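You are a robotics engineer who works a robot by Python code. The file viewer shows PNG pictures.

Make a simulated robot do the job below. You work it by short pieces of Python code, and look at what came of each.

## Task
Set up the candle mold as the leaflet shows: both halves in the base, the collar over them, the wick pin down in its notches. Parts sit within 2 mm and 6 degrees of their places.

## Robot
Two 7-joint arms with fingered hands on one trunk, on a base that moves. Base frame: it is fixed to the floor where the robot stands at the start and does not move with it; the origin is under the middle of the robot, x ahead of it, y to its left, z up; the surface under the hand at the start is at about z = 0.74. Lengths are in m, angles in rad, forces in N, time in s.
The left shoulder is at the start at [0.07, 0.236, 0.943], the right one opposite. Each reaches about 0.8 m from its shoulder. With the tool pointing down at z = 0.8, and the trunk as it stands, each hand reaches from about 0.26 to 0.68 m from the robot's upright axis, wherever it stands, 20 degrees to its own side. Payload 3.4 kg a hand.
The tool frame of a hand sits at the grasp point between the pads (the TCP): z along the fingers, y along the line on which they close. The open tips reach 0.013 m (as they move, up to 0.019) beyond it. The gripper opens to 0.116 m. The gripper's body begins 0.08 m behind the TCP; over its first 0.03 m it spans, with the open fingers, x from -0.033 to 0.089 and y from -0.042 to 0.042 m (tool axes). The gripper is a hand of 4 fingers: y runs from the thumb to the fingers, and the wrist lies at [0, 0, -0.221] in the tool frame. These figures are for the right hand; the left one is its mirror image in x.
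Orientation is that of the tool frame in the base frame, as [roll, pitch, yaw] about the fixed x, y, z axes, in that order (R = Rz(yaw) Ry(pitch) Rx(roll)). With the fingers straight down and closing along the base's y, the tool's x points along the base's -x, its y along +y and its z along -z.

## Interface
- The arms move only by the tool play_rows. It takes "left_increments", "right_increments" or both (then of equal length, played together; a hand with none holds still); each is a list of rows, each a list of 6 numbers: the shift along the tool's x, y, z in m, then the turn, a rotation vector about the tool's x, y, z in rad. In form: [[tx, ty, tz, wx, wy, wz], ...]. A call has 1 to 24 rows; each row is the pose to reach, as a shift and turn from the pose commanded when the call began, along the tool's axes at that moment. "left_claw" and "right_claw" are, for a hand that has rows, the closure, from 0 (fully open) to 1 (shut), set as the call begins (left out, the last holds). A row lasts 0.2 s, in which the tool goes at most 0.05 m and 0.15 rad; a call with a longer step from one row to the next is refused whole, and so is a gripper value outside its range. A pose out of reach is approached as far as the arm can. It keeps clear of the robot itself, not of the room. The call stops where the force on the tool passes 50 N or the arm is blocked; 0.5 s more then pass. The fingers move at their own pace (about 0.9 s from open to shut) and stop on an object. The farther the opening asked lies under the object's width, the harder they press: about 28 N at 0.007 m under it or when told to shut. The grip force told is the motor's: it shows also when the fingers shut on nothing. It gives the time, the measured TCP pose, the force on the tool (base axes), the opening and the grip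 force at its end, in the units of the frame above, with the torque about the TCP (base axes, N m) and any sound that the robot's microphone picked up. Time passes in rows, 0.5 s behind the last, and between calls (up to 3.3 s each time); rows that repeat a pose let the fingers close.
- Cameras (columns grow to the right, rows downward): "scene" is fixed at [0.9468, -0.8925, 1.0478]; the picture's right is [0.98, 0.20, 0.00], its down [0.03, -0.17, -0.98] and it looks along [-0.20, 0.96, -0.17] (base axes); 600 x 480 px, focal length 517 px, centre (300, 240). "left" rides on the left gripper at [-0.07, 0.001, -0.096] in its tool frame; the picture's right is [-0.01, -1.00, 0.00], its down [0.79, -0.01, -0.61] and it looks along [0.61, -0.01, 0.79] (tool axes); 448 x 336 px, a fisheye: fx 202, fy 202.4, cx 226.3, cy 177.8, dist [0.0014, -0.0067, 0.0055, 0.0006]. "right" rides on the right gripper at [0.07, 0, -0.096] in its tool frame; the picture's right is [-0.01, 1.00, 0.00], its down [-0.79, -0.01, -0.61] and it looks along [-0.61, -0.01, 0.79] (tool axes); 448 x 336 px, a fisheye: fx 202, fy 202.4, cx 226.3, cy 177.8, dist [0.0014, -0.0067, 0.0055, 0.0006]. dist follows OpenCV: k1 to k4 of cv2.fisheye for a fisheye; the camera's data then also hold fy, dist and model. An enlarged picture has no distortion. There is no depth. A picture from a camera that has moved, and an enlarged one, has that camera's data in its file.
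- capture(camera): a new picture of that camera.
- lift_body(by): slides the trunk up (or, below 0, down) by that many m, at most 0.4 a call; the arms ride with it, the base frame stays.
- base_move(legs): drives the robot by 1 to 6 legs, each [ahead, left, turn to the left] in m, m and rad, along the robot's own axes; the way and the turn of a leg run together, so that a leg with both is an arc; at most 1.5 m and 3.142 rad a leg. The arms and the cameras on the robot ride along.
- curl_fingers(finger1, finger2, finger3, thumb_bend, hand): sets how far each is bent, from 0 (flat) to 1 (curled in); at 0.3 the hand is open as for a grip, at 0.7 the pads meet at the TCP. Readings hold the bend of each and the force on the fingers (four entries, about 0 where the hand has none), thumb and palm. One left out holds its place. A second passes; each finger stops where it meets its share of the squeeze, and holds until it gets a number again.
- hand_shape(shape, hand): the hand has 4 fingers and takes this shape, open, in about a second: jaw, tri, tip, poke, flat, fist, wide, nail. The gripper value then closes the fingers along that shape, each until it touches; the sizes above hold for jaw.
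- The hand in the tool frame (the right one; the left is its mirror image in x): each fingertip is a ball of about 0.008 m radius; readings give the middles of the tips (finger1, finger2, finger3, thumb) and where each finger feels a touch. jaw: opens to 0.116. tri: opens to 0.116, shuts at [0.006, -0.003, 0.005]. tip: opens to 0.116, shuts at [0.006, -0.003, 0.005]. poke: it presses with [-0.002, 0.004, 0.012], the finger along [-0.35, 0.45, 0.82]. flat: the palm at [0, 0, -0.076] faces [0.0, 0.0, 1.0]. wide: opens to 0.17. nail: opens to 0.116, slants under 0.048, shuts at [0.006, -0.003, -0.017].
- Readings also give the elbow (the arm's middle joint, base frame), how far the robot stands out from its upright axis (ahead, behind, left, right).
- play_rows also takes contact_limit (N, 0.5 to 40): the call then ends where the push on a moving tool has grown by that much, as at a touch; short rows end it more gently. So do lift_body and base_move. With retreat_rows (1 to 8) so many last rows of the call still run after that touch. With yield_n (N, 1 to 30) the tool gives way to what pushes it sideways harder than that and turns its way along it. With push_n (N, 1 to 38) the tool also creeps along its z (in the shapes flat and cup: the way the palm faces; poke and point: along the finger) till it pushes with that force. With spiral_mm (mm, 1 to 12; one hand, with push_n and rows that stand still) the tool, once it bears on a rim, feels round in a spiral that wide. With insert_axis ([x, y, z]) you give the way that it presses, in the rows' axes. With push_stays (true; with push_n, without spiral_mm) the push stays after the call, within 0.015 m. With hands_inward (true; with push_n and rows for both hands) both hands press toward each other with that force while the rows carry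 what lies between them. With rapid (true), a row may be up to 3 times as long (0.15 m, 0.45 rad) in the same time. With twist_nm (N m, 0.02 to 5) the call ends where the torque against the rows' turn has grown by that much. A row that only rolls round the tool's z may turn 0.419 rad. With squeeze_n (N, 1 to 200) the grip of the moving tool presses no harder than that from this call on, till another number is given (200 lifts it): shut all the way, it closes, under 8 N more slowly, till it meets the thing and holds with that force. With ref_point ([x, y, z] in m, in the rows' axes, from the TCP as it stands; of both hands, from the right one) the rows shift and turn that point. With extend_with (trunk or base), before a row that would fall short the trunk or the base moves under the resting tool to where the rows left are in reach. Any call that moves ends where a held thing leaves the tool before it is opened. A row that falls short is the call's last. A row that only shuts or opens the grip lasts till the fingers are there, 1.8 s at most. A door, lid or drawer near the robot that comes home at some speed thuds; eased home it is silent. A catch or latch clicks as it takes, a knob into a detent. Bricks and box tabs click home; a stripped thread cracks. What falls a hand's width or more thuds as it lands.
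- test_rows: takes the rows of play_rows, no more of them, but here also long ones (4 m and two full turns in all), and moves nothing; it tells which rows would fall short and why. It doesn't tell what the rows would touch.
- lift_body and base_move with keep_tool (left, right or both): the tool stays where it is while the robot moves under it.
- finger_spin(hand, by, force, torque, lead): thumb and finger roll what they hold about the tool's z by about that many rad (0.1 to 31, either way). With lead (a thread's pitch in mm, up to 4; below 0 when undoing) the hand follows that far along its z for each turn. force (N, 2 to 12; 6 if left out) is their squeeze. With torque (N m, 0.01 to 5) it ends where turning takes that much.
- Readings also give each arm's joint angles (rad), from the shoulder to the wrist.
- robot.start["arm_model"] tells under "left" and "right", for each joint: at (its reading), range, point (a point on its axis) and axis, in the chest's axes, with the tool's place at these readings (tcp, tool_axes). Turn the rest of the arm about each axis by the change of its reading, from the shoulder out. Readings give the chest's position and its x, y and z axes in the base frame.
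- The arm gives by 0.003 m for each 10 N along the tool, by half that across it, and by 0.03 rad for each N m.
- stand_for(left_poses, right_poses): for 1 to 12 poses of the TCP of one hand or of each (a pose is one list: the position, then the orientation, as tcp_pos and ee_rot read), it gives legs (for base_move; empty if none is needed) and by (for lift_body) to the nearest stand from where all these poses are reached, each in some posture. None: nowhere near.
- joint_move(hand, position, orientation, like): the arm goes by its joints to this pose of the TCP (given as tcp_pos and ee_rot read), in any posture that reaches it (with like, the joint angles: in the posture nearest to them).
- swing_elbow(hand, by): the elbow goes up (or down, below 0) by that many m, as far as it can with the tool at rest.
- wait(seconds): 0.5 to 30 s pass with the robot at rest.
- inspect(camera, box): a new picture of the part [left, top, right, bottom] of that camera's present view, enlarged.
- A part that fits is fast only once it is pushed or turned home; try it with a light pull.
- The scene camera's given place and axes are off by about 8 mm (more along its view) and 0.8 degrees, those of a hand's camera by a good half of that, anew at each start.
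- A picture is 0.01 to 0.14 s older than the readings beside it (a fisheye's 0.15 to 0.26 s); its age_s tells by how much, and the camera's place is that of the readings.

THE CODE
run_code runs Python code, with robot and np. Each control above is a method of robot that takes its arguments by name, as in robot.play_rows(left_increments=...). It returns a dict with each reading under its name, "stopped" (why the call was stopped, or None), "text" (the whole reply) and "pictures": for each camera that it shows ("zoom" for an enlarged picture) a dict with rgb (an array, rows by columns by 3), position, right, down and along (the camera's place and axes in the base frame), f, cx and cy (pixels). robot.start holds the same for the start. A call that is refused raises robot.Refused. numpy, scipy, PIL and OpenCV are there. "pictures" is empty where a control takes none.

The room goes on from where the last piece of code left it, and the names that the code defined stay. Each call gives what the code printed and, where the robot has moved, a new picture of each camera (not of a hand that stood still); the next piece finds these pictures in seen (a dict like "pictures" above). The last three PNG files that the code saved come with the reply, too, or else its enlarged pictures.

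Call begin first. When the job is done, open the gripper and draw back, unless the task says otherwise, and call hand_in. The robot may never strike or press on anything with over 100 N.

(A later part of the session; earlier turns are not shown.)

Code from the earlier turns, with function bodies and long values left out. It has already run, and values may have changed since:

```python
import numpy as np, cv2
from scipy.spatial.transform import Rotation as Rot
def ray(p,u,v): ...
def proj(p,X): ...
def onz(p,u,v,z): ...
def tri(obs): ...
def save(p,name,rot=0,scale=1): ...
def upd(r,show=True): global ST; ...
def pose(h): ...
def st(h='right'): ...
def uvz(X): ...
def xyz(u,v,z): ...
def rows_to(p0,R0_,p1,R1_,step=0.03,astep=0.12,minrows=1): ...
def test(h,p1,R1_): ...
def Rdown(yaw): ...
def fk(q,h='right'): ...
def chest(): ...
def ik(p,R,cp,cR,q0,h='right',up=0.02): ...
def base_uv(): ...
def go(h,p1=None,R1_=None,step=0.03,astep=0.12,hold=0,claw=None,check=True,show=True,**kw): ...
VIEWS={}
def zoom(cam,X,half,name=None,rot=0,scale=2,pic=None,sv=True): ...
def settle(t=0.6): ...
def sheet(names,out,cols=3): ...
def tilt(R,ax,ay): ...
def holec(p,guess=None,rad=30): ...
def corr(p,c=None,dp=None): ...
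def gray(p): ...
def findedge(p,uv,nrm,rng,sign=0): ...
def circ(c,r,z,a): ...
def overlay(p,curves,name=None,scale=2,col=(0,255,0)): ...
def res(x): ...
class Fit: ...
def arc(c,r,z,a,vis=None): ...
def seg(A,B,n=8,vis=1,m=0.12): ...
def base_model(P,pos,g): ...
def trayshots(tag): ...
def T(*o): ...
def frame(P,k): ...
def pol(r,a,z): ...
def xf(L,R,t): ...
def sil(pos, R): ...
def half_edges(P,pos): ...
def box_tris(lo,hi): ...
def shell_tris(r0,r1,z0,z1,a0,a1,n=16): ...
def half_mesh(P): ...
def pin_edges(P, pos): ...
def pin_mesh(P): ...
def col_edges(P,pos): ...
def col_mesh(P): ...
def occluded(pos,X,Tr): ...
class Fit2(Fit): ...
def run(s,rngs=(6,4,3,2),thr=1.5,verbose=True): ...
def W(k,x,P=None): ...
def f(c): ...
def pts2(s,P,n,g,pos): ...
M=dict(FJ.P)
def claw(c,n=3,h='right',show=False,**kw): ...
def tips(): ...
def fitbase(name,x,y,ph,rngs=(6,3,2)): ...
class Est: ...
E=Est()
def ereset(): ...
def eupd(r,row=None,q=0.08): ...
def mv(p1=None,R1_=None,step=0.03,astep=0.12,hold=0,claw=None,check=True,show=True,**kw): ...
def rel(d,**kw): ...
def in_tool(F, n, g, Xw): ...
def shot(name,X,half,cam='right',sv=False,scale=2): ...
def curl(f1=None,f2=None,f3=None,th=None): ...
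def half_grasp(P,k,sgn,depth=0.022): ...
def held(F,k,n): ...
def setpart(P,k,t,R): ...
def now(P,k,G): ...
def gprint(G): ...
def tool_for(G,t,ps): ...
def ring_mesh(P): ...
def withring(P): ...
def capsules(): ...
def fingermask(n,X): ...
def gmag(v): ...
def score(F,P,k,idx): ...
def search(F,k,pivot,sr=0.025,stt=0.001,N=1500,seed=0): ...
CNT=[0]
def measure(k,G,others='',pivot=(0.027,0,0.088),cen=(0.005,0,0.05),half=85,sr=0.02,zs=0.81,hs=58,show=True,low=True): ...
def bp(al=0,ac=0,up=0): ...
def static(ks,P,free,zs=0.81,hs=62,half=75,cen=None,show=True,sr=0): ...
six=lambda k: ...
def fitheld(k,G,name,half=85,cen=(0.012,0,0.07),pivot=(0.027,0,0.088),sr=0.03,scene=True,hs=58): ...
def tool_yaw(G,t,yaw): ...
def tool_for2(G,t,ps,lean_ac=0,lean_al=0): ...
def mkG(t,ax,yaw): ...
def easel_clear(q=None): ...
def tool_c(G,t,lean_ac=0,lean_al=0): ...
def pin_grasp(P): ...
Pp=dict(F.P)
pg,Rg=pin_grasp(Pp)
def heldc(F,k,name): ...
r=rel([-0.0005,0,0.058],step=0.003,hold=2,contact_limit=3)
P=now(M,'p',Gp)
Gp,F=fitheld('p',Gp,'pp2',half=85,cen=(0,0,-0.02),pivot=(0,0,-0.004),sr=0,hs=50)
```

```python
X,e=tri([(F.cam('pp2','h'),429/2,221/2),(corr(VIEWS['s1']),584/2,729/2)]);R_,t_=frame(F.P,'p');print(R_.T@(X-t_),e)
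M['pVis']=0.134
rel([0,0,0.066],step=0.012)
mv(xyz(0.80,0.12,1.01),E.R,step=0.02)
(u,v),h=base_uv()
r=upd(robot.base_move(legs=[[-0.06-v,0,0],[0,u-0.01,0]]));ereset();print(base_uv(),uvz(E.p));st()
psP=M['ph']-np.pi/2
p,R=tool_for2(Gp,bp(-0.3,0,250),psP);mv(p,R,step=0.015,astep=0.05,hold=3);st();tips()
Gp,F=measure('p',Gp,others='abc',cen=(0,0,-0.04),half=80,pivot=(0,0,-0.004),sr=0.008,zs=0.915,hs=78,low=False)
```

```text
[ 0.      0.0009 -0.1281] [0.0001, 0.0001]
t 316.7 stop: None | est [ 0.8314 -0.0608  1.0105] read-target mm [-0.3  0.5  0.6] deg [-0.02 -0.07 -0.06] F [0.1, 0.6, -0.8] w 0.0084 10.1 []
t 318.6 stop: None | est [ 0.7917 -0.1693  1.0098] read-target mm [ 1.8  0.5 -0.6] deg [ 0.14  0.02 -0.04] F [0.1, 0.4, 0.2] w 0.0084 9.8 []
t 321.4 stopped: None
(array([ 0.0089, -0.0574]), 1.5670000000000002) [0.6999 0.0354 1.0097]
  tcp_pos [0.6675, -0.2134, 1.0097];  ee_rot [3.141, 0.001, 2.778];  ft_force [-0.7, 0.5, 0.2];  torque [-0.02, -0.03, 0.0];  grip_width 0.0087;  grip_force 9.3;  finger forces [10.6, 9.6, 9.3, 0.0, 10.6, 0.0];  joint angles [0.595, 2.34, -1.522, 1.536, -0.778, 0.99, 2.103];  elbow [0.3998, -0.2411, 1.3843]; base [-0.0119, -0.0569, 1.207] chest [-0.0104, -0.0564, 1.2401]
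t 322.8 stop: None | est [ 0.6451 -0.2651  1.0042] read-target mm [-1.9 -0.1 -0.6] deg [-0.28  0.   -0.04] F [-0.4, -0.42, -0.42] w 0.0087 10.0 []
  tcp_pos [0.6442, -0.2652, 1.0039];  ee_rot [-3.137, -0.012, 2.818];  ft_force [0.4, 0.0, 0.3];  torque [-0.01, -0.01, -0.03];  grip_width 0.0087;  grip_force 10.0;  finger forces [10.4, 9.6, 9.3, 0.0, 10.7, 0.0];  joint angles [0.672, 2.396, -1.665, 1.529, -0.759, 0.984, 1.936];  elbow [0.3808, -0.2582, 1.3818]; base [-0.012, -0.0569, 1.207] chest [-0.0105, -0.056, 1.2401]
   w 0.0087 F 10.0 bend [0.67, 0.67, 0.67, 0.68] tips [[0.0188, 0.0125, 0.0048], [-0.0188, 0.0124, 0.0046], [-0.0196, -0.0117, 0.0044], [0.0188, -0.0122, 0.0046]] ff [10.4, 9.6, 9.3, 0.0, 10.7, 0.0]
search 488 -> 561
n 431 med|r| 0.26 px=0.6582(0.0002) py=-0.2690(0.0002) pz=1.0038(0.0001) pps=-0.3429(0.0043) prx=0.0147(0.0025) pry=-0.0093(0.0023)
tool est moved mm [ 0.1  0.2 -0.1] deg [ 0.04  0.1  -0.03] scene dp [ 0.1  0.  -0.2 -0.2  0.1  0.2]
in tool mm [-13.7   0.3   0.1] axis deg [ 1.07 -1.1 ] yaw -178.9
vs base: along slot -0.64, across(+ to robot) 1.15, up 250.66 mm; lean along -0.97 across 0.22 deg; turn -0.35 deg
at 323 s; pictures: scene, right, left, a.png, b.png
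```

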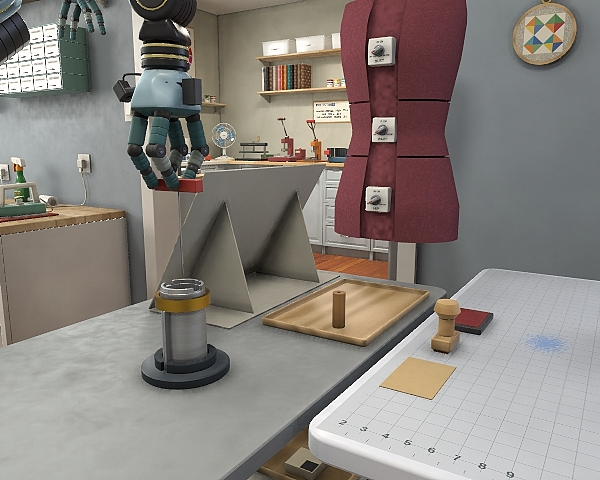

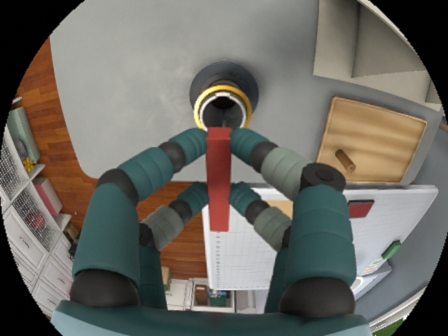

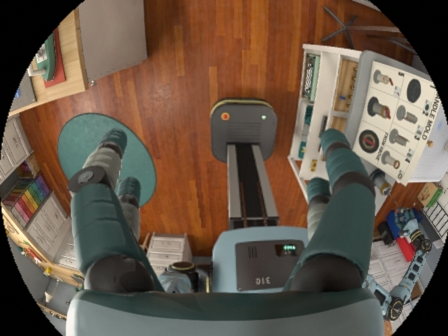

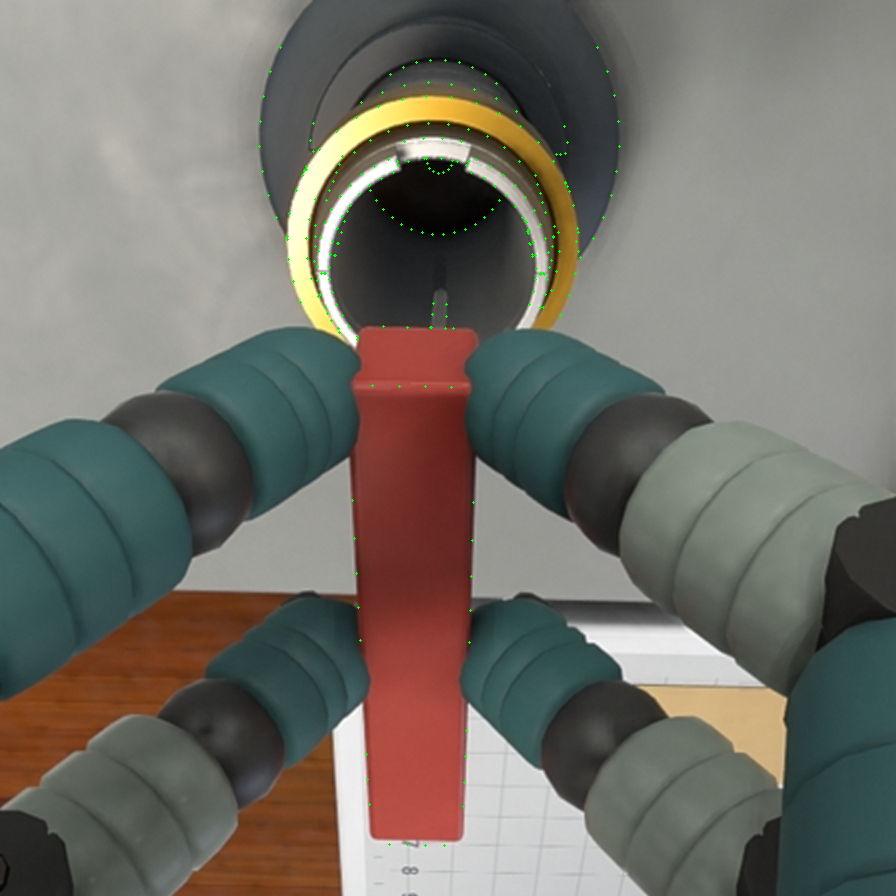

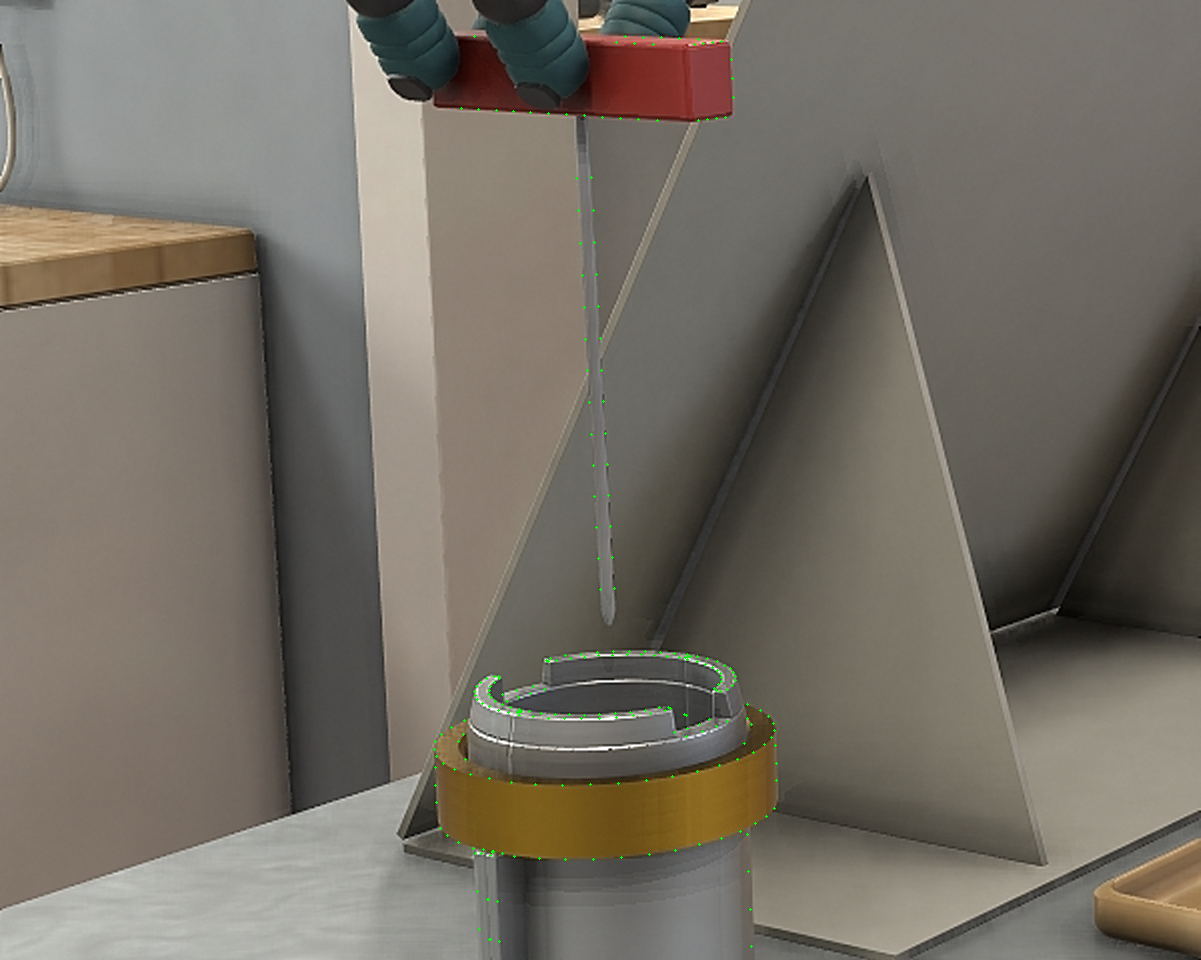

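```python
p,R=tool_for2(Gp,bp(-0.3,0,243),psP+0.004);mv(p,R,step=0.002,astep=0.004,hold=3,check=False)
Gp,F=measure('p',Gp,others='abc',cen=(0,0,-0.04),half=80,pivot=(0,0,-0.004),sr=0,zs=0.912,hs=76,low=False,show=False)
z=shot('tipz',W('p',(0,0,-0.115),F.P),38);z2=corr(z,dp=F.dp['h']*0)
im=overlay(z2,[np.array([W('p',(0,0,-t),F.P) for t in np.linspace(0.1,0.128,8)])],'a.png',2.001)
```

```text
t 324.7 stop: None | est [ 0.6464 -0.2651  0.9966] read-target mm [0.9 0.1 1.2] deg [ 0.2  -0.04  0.42] F [0.42, -0.05, -0.16] w 0.0085 9.3 []
n 435 med|r| 0.26 px=0.6604(0.0002) py=-0.2693(0.0002) pz=0.9960(0.0001) pps=-0.3273(0.0051) prx=-0.0009(0.0024) pry=0.0061(0.0022)
tool est moved mm [ 0.6 -0.3  0.4] deg [0.09 0.05 0.02] scene dp [ 0.   0.  -0.1 -0.1  0.1  0.2]
in tool mm [-13.9   0.4   0.8] axis deg [ 0.83 -0.85] yaw -179.14
vs base: along slot -0.22, across(+ to robot) -0.99, up 242.88 mm; lean along 0.16 across -0.31 deg; turn 0.54 deg
at 325 s; pictures: scene, right, a.png
```

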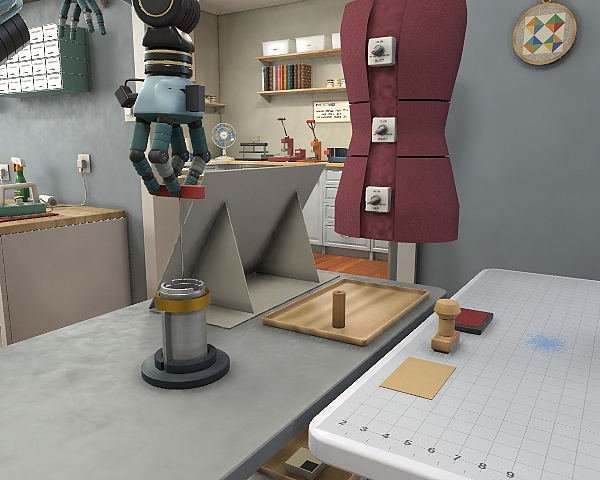

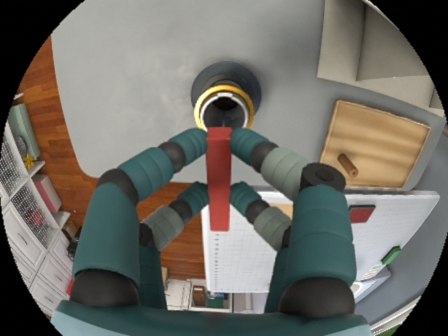

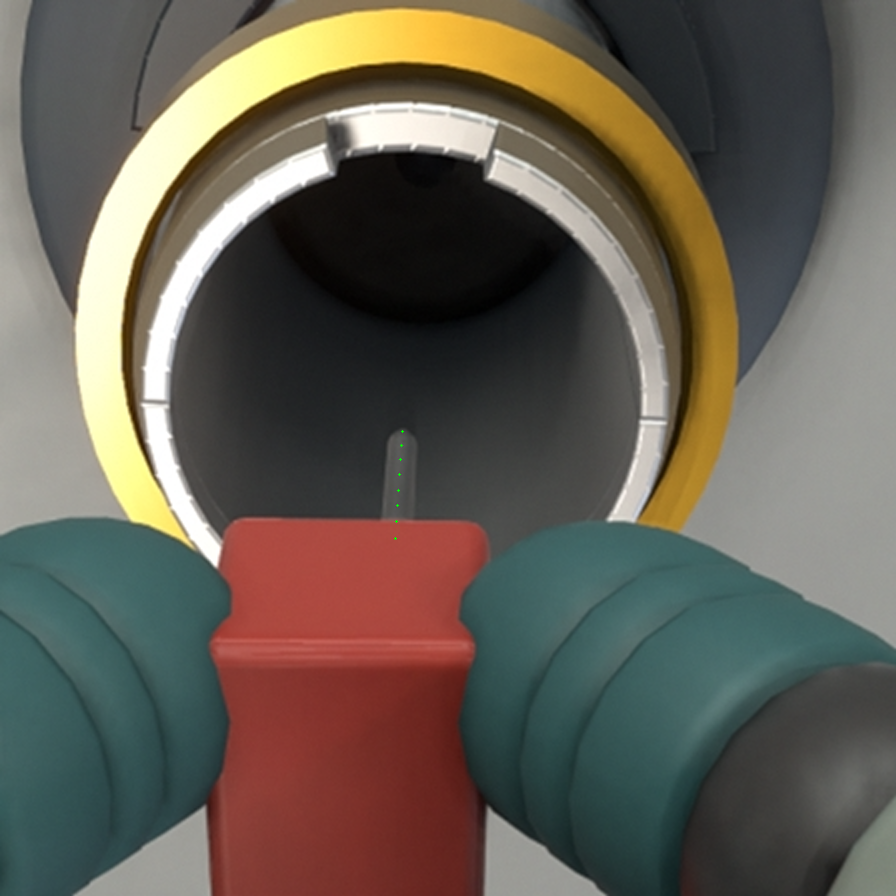

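```python
Gp0=Gp
p,R=tool_for2(Gp,bp(-0.3,0,133),psP+0.002);mv(p,R,step=0.006,astep=0.004,hold=3,contact_limit=3);st()
def measure_pin(G,show=True,free=('px','py','pz','pps')):
    CNT[0]+=1;c=str(CNT[0]);P=withring(now(M,'p',G))
    shot('mh'+c,W('p',(0,0,-0.03),P),92);shot('ms'+c,[M['x'],M['y'],0.822],62,'scene');names=[('mh'+c,'h'),('ms'+c,'s')]
    for n,g in names: VIEWS[n]['caps']=capsules()
    F=Fit2(P,[],names,'Babc','rabcp',extra=fingermask);F.sigf={'h':1.5,'s':0.7};F.run(rngs=(5,2.5),thr=2,verbose=False)
    n='mh'+c
    def sync():
        pf=F.cam(n,'h');p0=corr(VIEWS[n]);dR=Rot.from_matrix(np.c_[pf['right'],pf['down'],pf['along']]@np.c_[p0['right'],p0['down'],p0['along']].T)
        return pf['position']+dR.apply(VIEWS[n]['E'][0]-p0['position']),dR*VIEWS[n]['E'][1]
    ep,eR=sync();F.P=setpart(F.P,'p',ep+eR.apply(G[0]),eR*G[1])
    F.parts='Babcp';F.free=list(free);F.run(rngs=(3,2),thr=2)
    ep,eR=sync();print('tool est moved mm',((ep-E.p)*1000).round(1),np.degrees((eR*E.R.inv()).as_rotvec()).round(2));E.p,E.R=ep,eR;E.v=0.05
    Rk,t=frame(F.P,'p');G=(eR.inv().apply(t-ep),eR.inv()*Rot.from_matrix(Rk));gprint(G)
    ex=np.array([np.cos(M['ph']),np.sin(M['ph']),0]);ey=np.array([-ex[1],ex[0],0])
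    for nm,X in [('bar top',t),('tip',t-Rk[:,2]*0.128)]:
        d=X-bp();print(nm,'along %.2f across %.2f up %.2f'%(d@ex*1e3,d@ey*1e3,d[2]*1e3))
    print('turn %.2f'%np.degrees(F.P['pps']-psP))
    if show: F.show('mh'+c,name='a.png');F.show('ms'+c,name='b.png')
    return G,F
Gp,F=measure_pin(Gp0)
```

```text
t 329.8 stop: None | est [ 0.646  -0.2647  0.8871] read-target mm [-0.5  1.4  0.1] deg [-0.07 -0.07  0.31] F [-0.15, -0.2, -0.47] w 0.0085 9.4 []
  tcp_pos [0.6456, -0.2637, 0.8872];  ee_rot [-3.126, -0.013, 2.827];  ft_force [-0.1, -0.4, -1.3];  torque [0.02, 0.01, 0.01];  grip_width 0.0085;  grip_force 9.4;  finger forces [10.7, 8.6, 8.6, 0.1, 10.6, 0.0];  joint angles [0.771, 2.129, -1.916, 1.421, -0.75, 0.75, 1.92];  elbow [0.4262, -0.246, 1.3223]; base [-0.012, -0.0569, 1.207] chest [-0.0104, -0.0562, 1.2404]
n 354 med|r| 0.29 px=0.6592(0.0001) py=-0.2684(0.0002) pz=0.8865(0.0001) pps=-0.3341(0.0049)
tool est moved mm [-0.1  0.4  0.6] [ 0.03 -0.13  0.03]
in tool mm [-14.    0.3   1. ] axis deg [ 0.8  -0.83] yaw -179.07
bar top along 0.24 across 0.42 up 133.37
tip along 0.32 across 0.18 up 5.37
turn 0.15
at 330 s; pictures: scene, right, a.png, b.png
```

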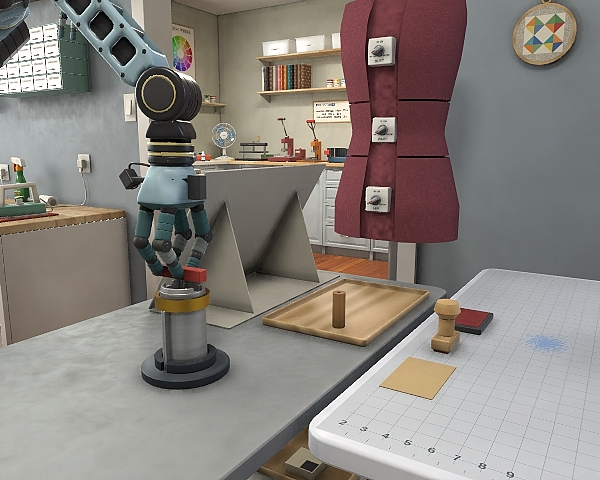

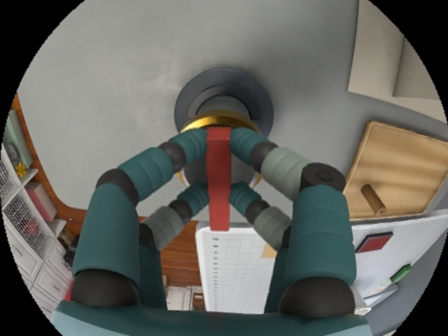

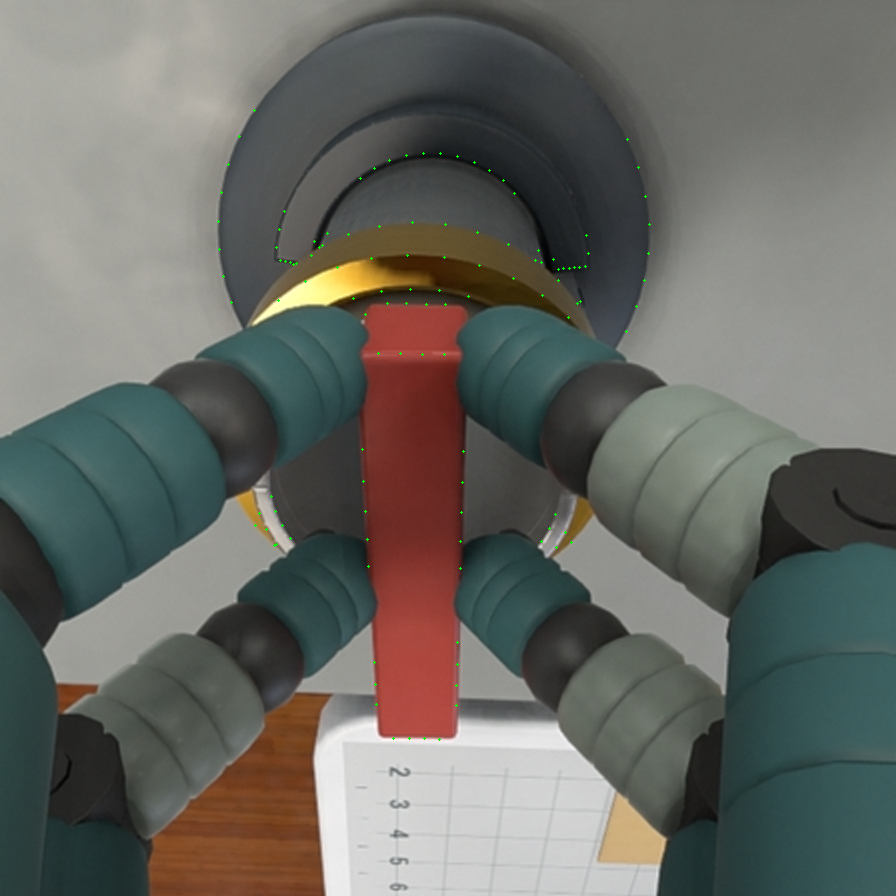

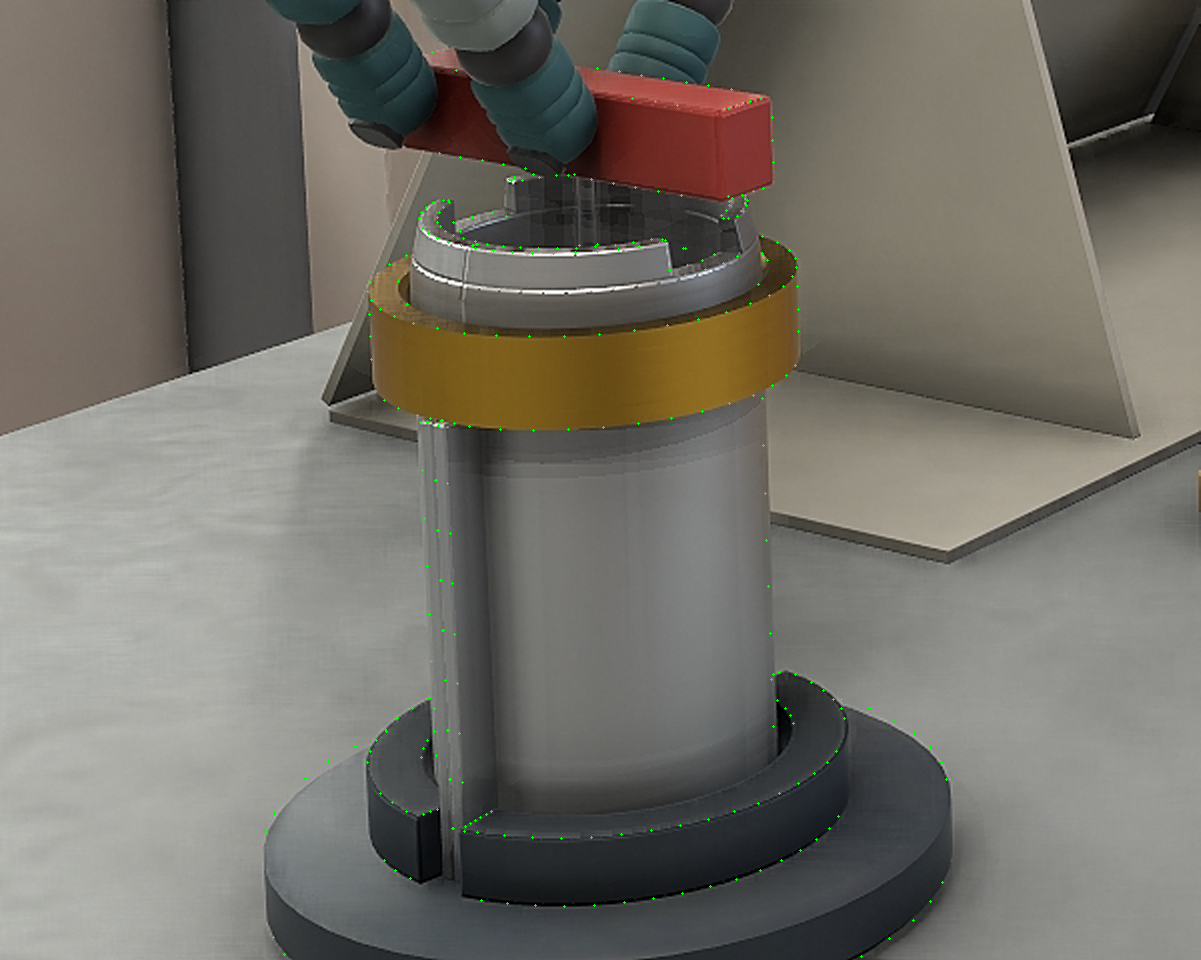

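```python
p,R=tool_for2(Gp,bp(-0.55,0.1,127),psP+0.004);mv(p,R,step=0.0008,astep=0.004,hold=3,check=False,contact_limit=2.5)
Gp,F=measure_pin(Gp,show=False);F.show('ms%d'%CNT[0],name='b.png');
```

```text
t 332.2 stop: None | est [ 0.646  -0.2652  0.8814] read-target mm [ 0.6 -0.1  0.5] deg [-0.08 -0.04  0.13] F [-0.44, 0.06, -0.12] w 0.0085 10.3 []
n 340 med|r| 0.3 px=0.6590(0.0001) py=-0.2695(0.0001) pz=0.8795(0.0001) pps=-0.3318(0.0048)
tool est moved mm [-0.3 -0.4 -0.7] [ 0.01 -0.04  0.03]
in tool mm [-13.9   0.4   1. ] axis deg [ 0.79 -0.84] yaw -179.08
bar top along -0.91 across 0.26 up 126.35
tip along -0.88 across 0.19 up -1.65
turn 0.28
at 332 s; pictures: scene, right, b.png
```

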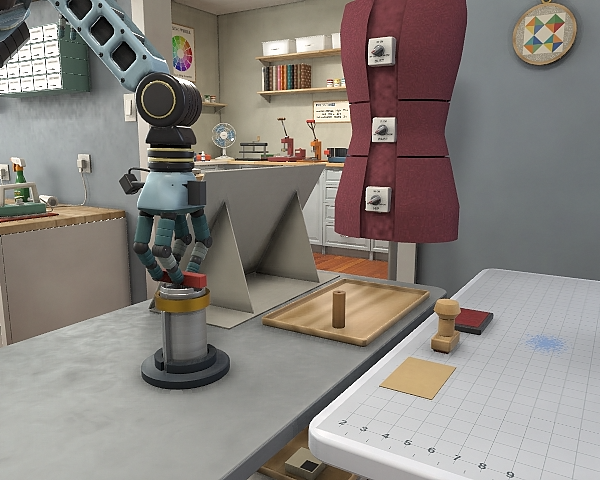

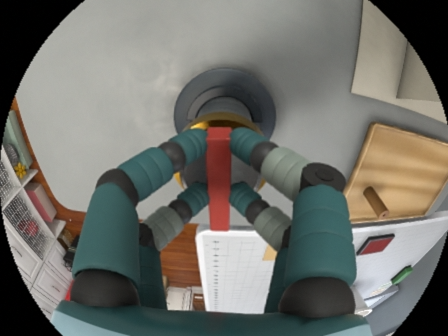

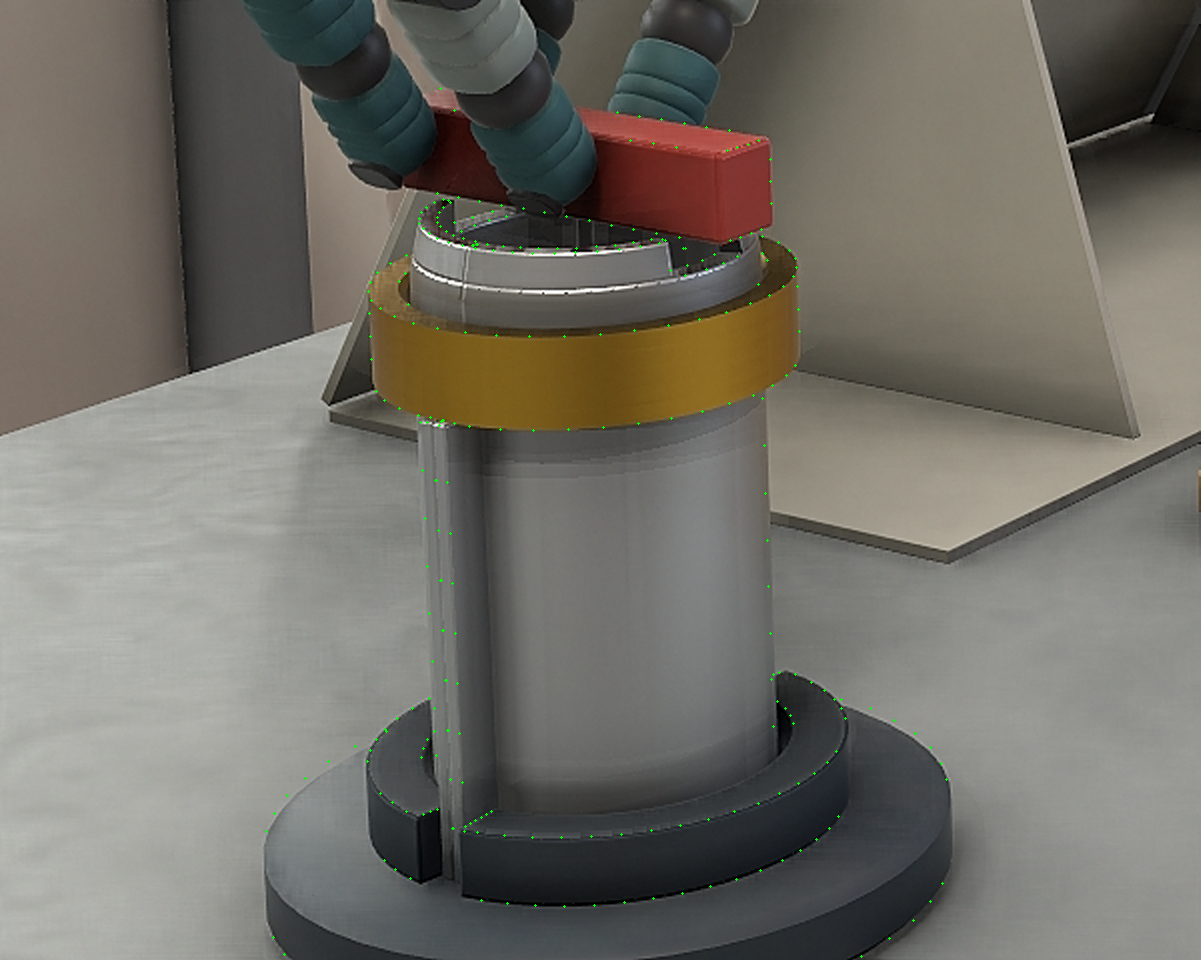

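```python
p,R=tool_for2(Gp,bp(-0.5,0.1,118.8),psP+0.004);mv(p,R,step=0.0006,astep=0.004,hold=4,check=False,contact_limit=2.5)
r=settle(1.0);print(r['right_mean force']);tips()
Gp,F=measure_pin(Gp)
```

```text
t 336.1 stop: stopped in row 17 (right hand): the force on the tool changed by as much as was asked; the commanded pose now lies on the row's line, as far along as the tool got | est [ 0.6467 -0.2657  0.8741] read-target mm [ 0.7 -0.5  0.9] deg [-0.07 -0.03  0.14] F [-0.22, -1.01, 1.6] w 0.0085 10.3 []
[-0.54, -0.79, -0.01]
   w 0.0085 F 9.9 bend [0.67, 0.67, 0.67, 0.68] tips [[0.0188, 0.0125, 0.0048], [-0.0188, 0.0124, 0.0046], [-0.0196, -0.0117, 0.0044], [0.0196, -0.011, 0.0053]] ff [10.5, 8.7, 9.7, 0.1, 10.3, 0.0]
n 321 med|r| 0.29 px=0.6597(0.0001) py=-0.2690(0.0001) pz=0.8732(0.0001) pps=-0.3327(0.0054)
tool est moved mm [-0.3  0.7  0.1] [ 0.08 -0.03  0.08]
in tool mm [-13.9   0.3   0.8] axis deg [ 0.79 -0.83] yaw -178.87
bar top along -0.21 across -0.26 up 120.04
tip along -0.16 across -0.37 up -7.96
turn 0.23
at 337 s; pictures: scene, right, a.png, b.png
```

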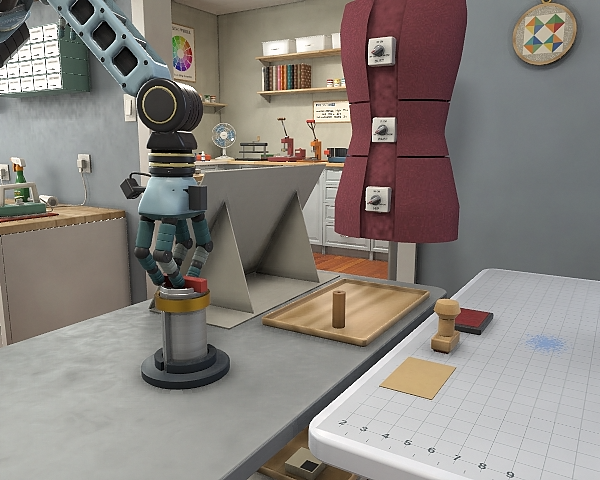

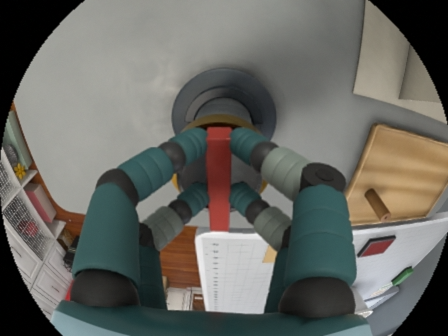

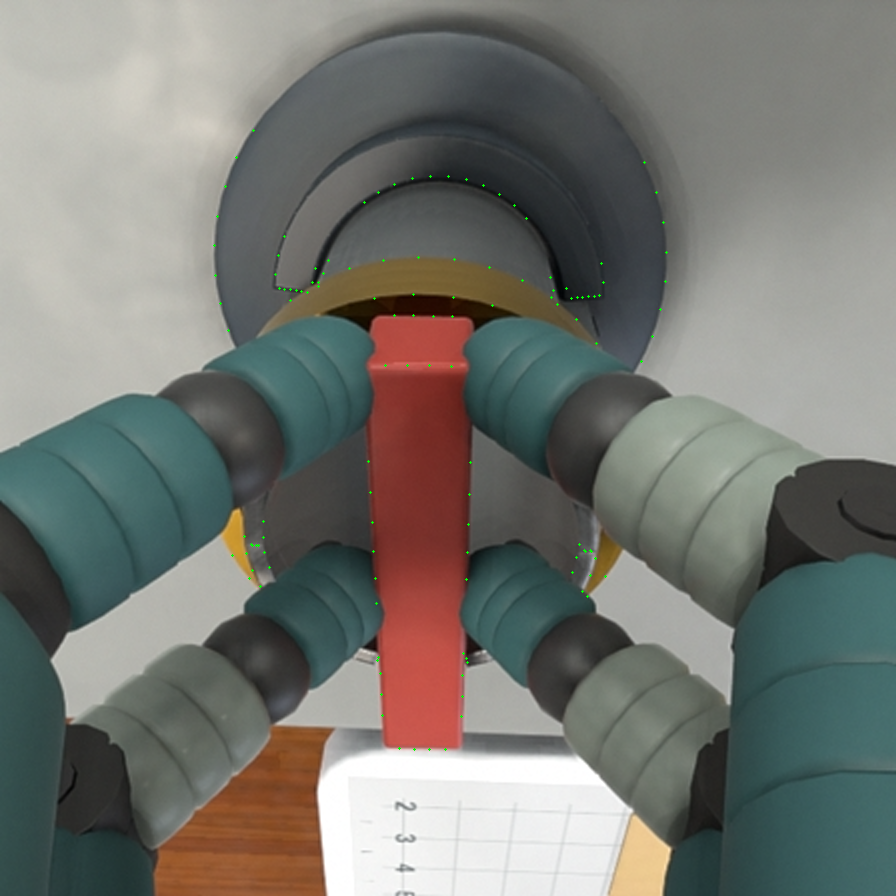

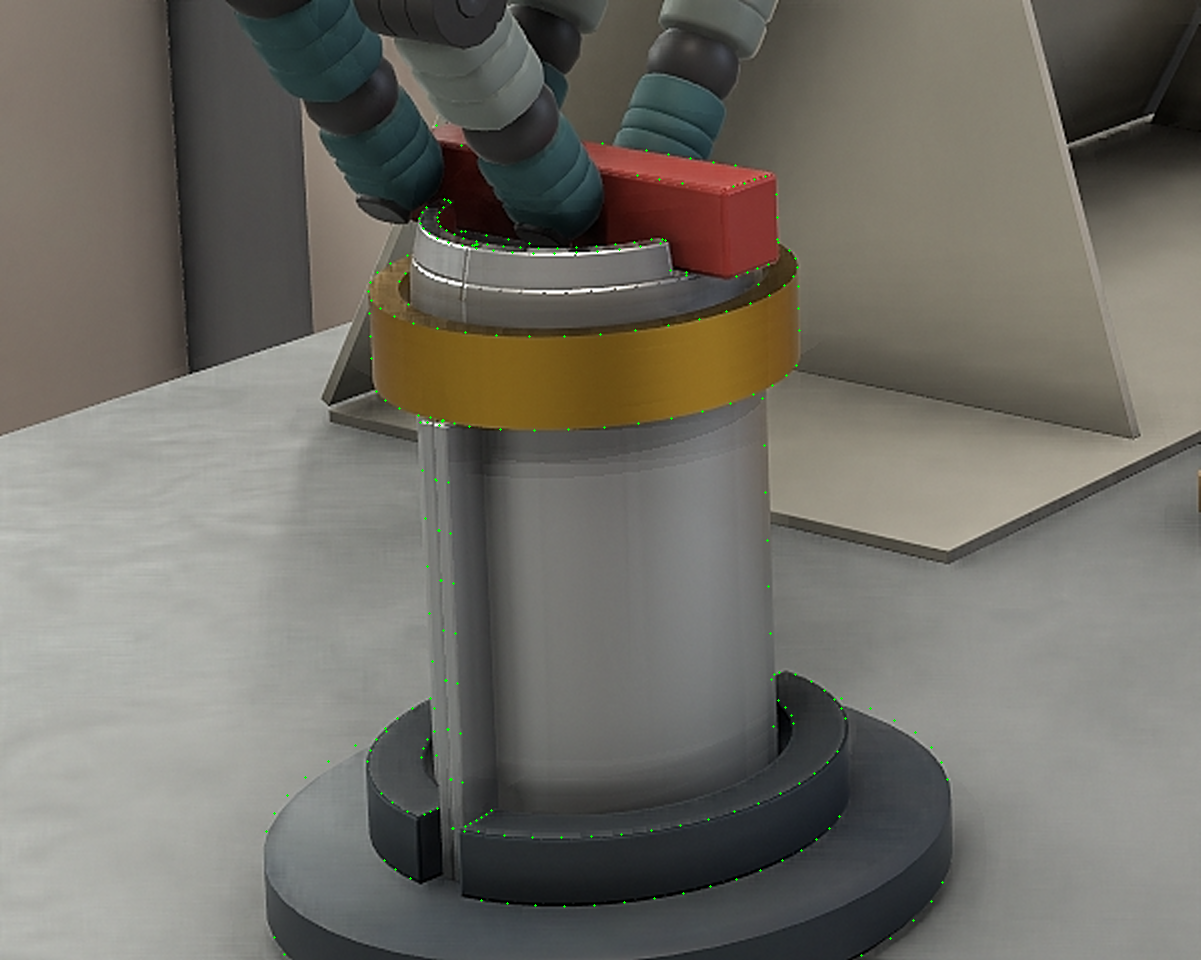

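```python
Pf=dict(F.P)
r=claw(0.845,n=5);tips();print(r['right_mean force'])
rel([0,0,0.004],step=0.001,hold=1,check=False,contact_limit=2.5);tips()
r=claw(0.79,n=3);tips()
rel([0,0,0.03],step=0.004,check=False,contact_limit=2.5)
mv(bp(0,10,185),Rdown(psP),step=0.01,hold=2,claw=0.2)
Pf.update(prx=0.,pry=0.)
F=static('abcp',Pf,['ax','ay','az','aps','bx','by','bz','bps','cx','cy','cz','crx','cry']+six('p'),half=62,zs=0.815)
```

```text
w 0.0174 F 0.1 bend [0.64, 0.64, 0.64, 0.64] tips [[0.0192, 0.0176, 0.0055], [-0.0191, 0.0166, 0.0047], [-0.0193, -0.0167, 0.0044], [0.0184, -0.0171, 0.0051]] ff [0.0, 0.0, 0.0, 0.0, 0.1, 0.1]
[-0.1, -0.14, 0.04]
t 340.3 stop: None | est [ 0.6465 -0.2652  0.8781] read-target mm [ 0.6 -1.  -0.8] deg [-0.08  0.03 -0.08] F [0.3, 0.8, 0.7] w 0.0174 0.1 []
   w 0.0174 F 0.1 bend [0.64, 0.64, 0.64, 0.64] tips [[0.0192, 0.0176, 0.0055], [-0.0191, 0.0166, 0.0047], [-0.0193, -0.0167, 0.0044], [0.0184, -0.0171, 0.0051]] ff [0.0, 0.0, 0.1, 0.0, 0.0, 0.0]
   w 0.0237 F 0.1 bend [0.62, 0.61, 0.62, 0.62] tips [[0.0195, 0.0201, 0.0054], [-0.0195, 0.0196, 0.0045], [-0.0191, -0.0198, 0.0044], [0.0188, -0.0196, 0.0047]] ff [0.1, 0.0, 0.0, 0.0, 0.1, 0.0]
t 343.5 stop: None | est [ 0.6463 -0.2653  0.908 ] read-target mm [-0.7 -0.7 -0.4] deg [-0.07  0.03 -0.07] F [0.1, 0.5, 0.8] w 0.0237 0.0 []
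t 344.7 stop: None | est [ 0.6498 -0.2655  0.9382] read-target mm [-1.2 -0.1  0.1] deg [-0.16 -0.19  0.12] F [-0.34, 0.22, 0.15] w 0.0927 0.2 []
n 465 med|r| 0.28 ax=0.6593(0.0002) ay=-0.2691(0.0002) az=0.7535(0.0002) aps=-0.3411(0.0042) bx=0.6591(0.0002) by=-0.2692(0.0002) bz=0.7535(0.0002) bps=2.8148(0.0048) cx=0.6588(0.0002) cy=-0.2692(0.0002) cz=0.8353(0.0001) crx=0.0022(0.0039) cry=-0.0032(0.0030) px=0.6599(0.0002) py=-0.2694(0.0002) pz=0.8728(0.0001) pps=-0.3343(0.0039) prx=0.0543(0.0095) pry=-0.0210(0.0044)
a vs base: along -0.41, across 0.08, up 0.31 mm; lean along 0.00 across 0.00 deg; turn -0.25 deg
b vs base: along -0.57, across 0.24, up 0.40 mm; lean along 0.00 across 0.00 deg; turn 0.57 deg
c vs base: along -0.65, across 0.54, up 82.14 mm; lean along -0.18 across 0.13 deg; turn 20.05 deg
p vs base: along -0.48, across -0.56, up 119.63 mm; lean along -3.33 across 0.11 deg; turn 0.14 deg
at 345 s; pictures: scene, right, a.png, b.png
```

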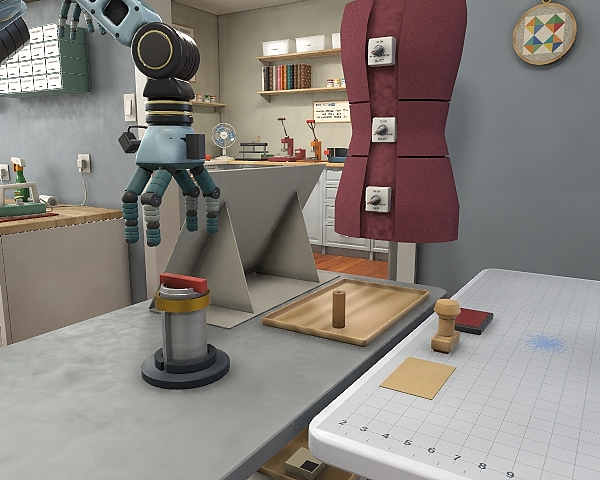

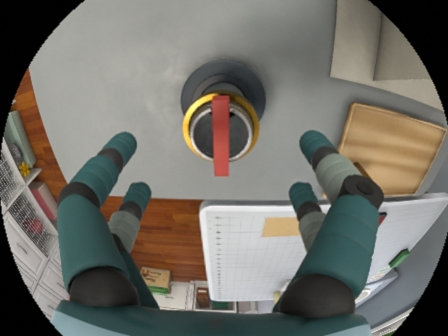

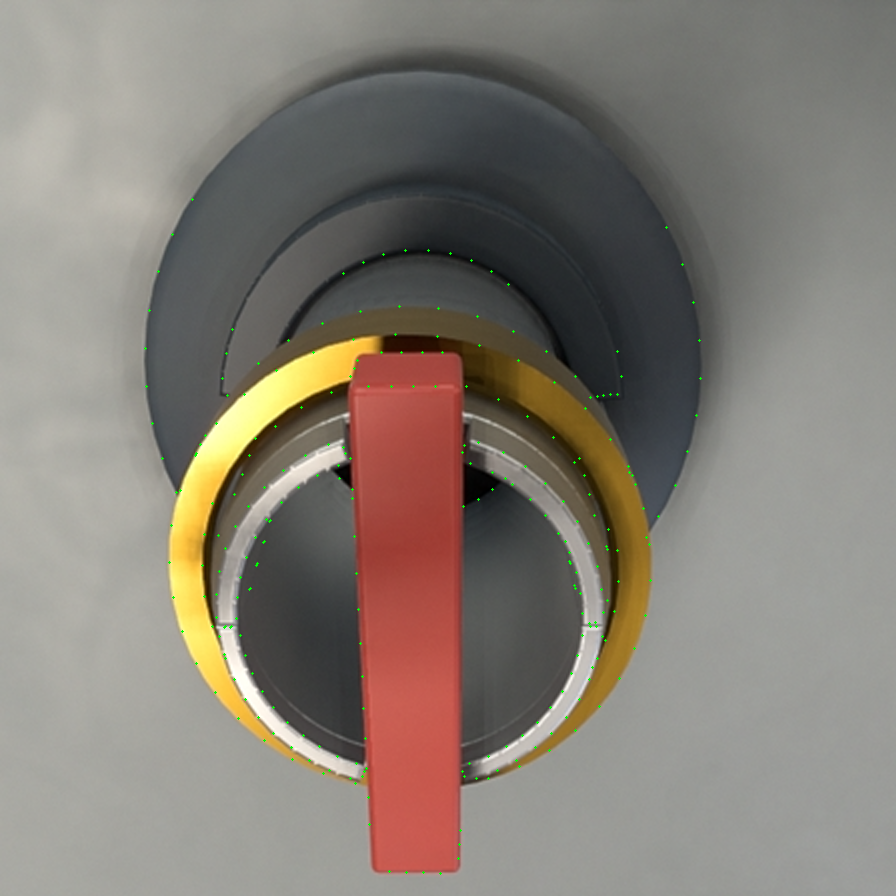

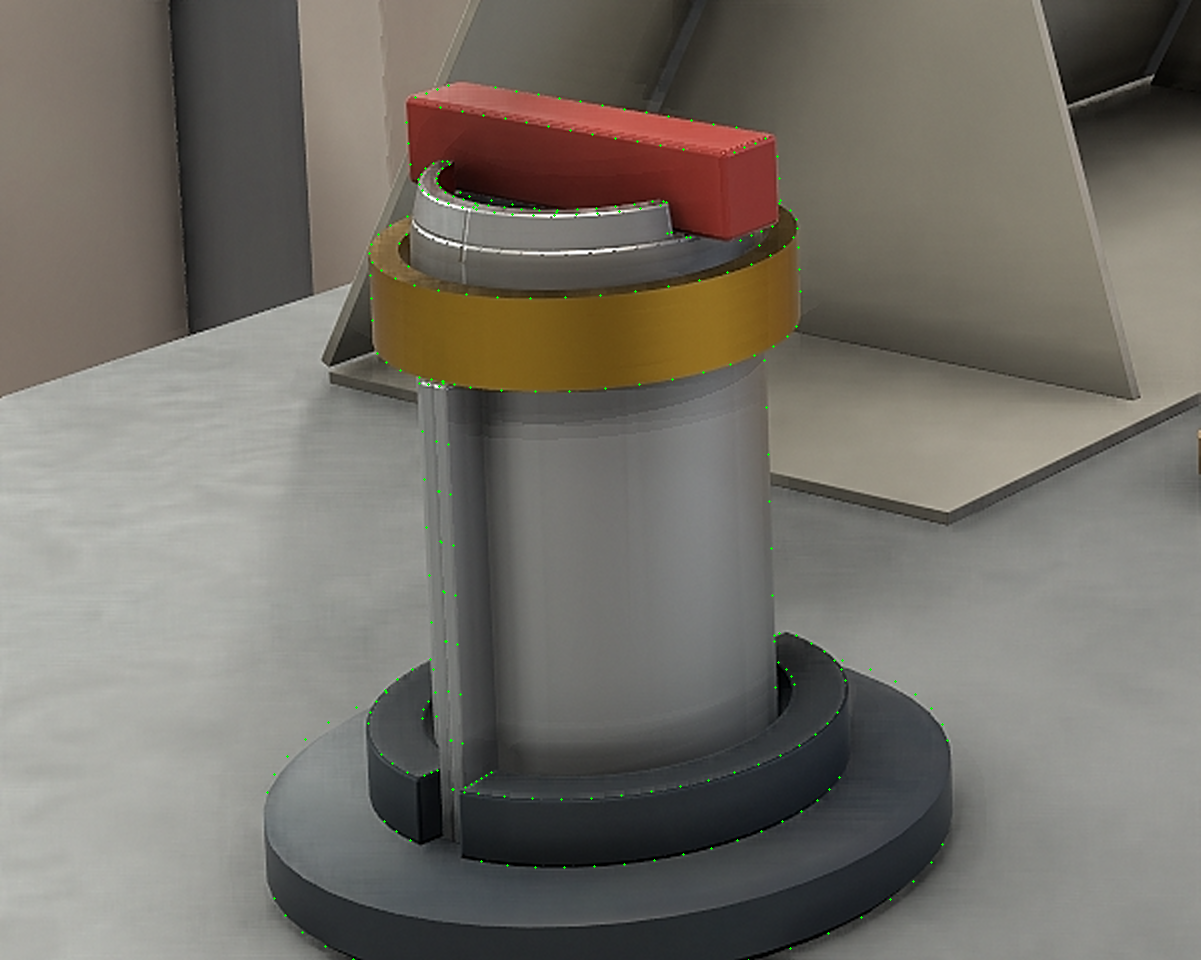

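```python
mv(bp(38,0,185),Rdown(M['ph']),step=0.015,astep=0.12,hold=3)
z=shot('in1',bp(0,0,45),36)
g=(np.clip((z['rgb']/255.)**0.55*1.25,0,1)*255).astype(np.uint8);save(g,'c.png',0,2)
Pq=dict(F.P,prx=0.,pry=0.,px=Pf['px'],py=Pf['py'])
F=static('abcp',Pq,['ax','ay','az','aps','bx','by','bz','bps','cx','cy','cz','crx','cry']+six('p'),half=62,zs=0.815)
```

```text
t 348.2 stop: None | est [ 0.6722 -0.2332  0.9383] read-target mm [ 0.4 -1.1  0.5] deg [-0.15  0.09 -0.37] F [0.01, -0.38, -0.17] w 0.0927 0.0 []
n 491 med|r| 0.26 ax=0.6591(0.0001) ay=-0.2689(0.0002) az=0.7535(0.0002) aps=-0.3360(0.0040) bx=0.6591(0.0001) by=-0.2689(0.0002) bz=0.7535(0.0002) bps=2.8078(0.0044) cx=0.6587(0.0001) cy=-0.2689(0.0002) cz=0.8352(0.0001) crx=0.0020(0.0041) cry=-0.0018(0.0032) px=0.6599(0.0002) py=-0.2688(0.0002) pz=0.8730(0.0001) pps=-0.3318(0.0037) prx=-0.0099(0.0065) pry=0.0046(0.0037)
a vs base: along -0.31, across 0.32, up 0.35 mm; lean along 0.00 across 0.00 deg; turn 0.05 deg
b vs base: along -0.28, across 0.30, up 0.32 mm; lean along 0.00 across 0.00 deg; turn 0.17 deg
c vs base: along -0.43, across 0.71, up 82.04 mm; lean along -0.14 across 0.06 deg; turn 20.05 deg
p vs base: along 0.10, across -0.34, up 119.90 mm; lean along 0.62 across -0.06 deg; turn 0.28 deg
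at 348 s; pictures: scene, right, c.png, a.png, b.png
```

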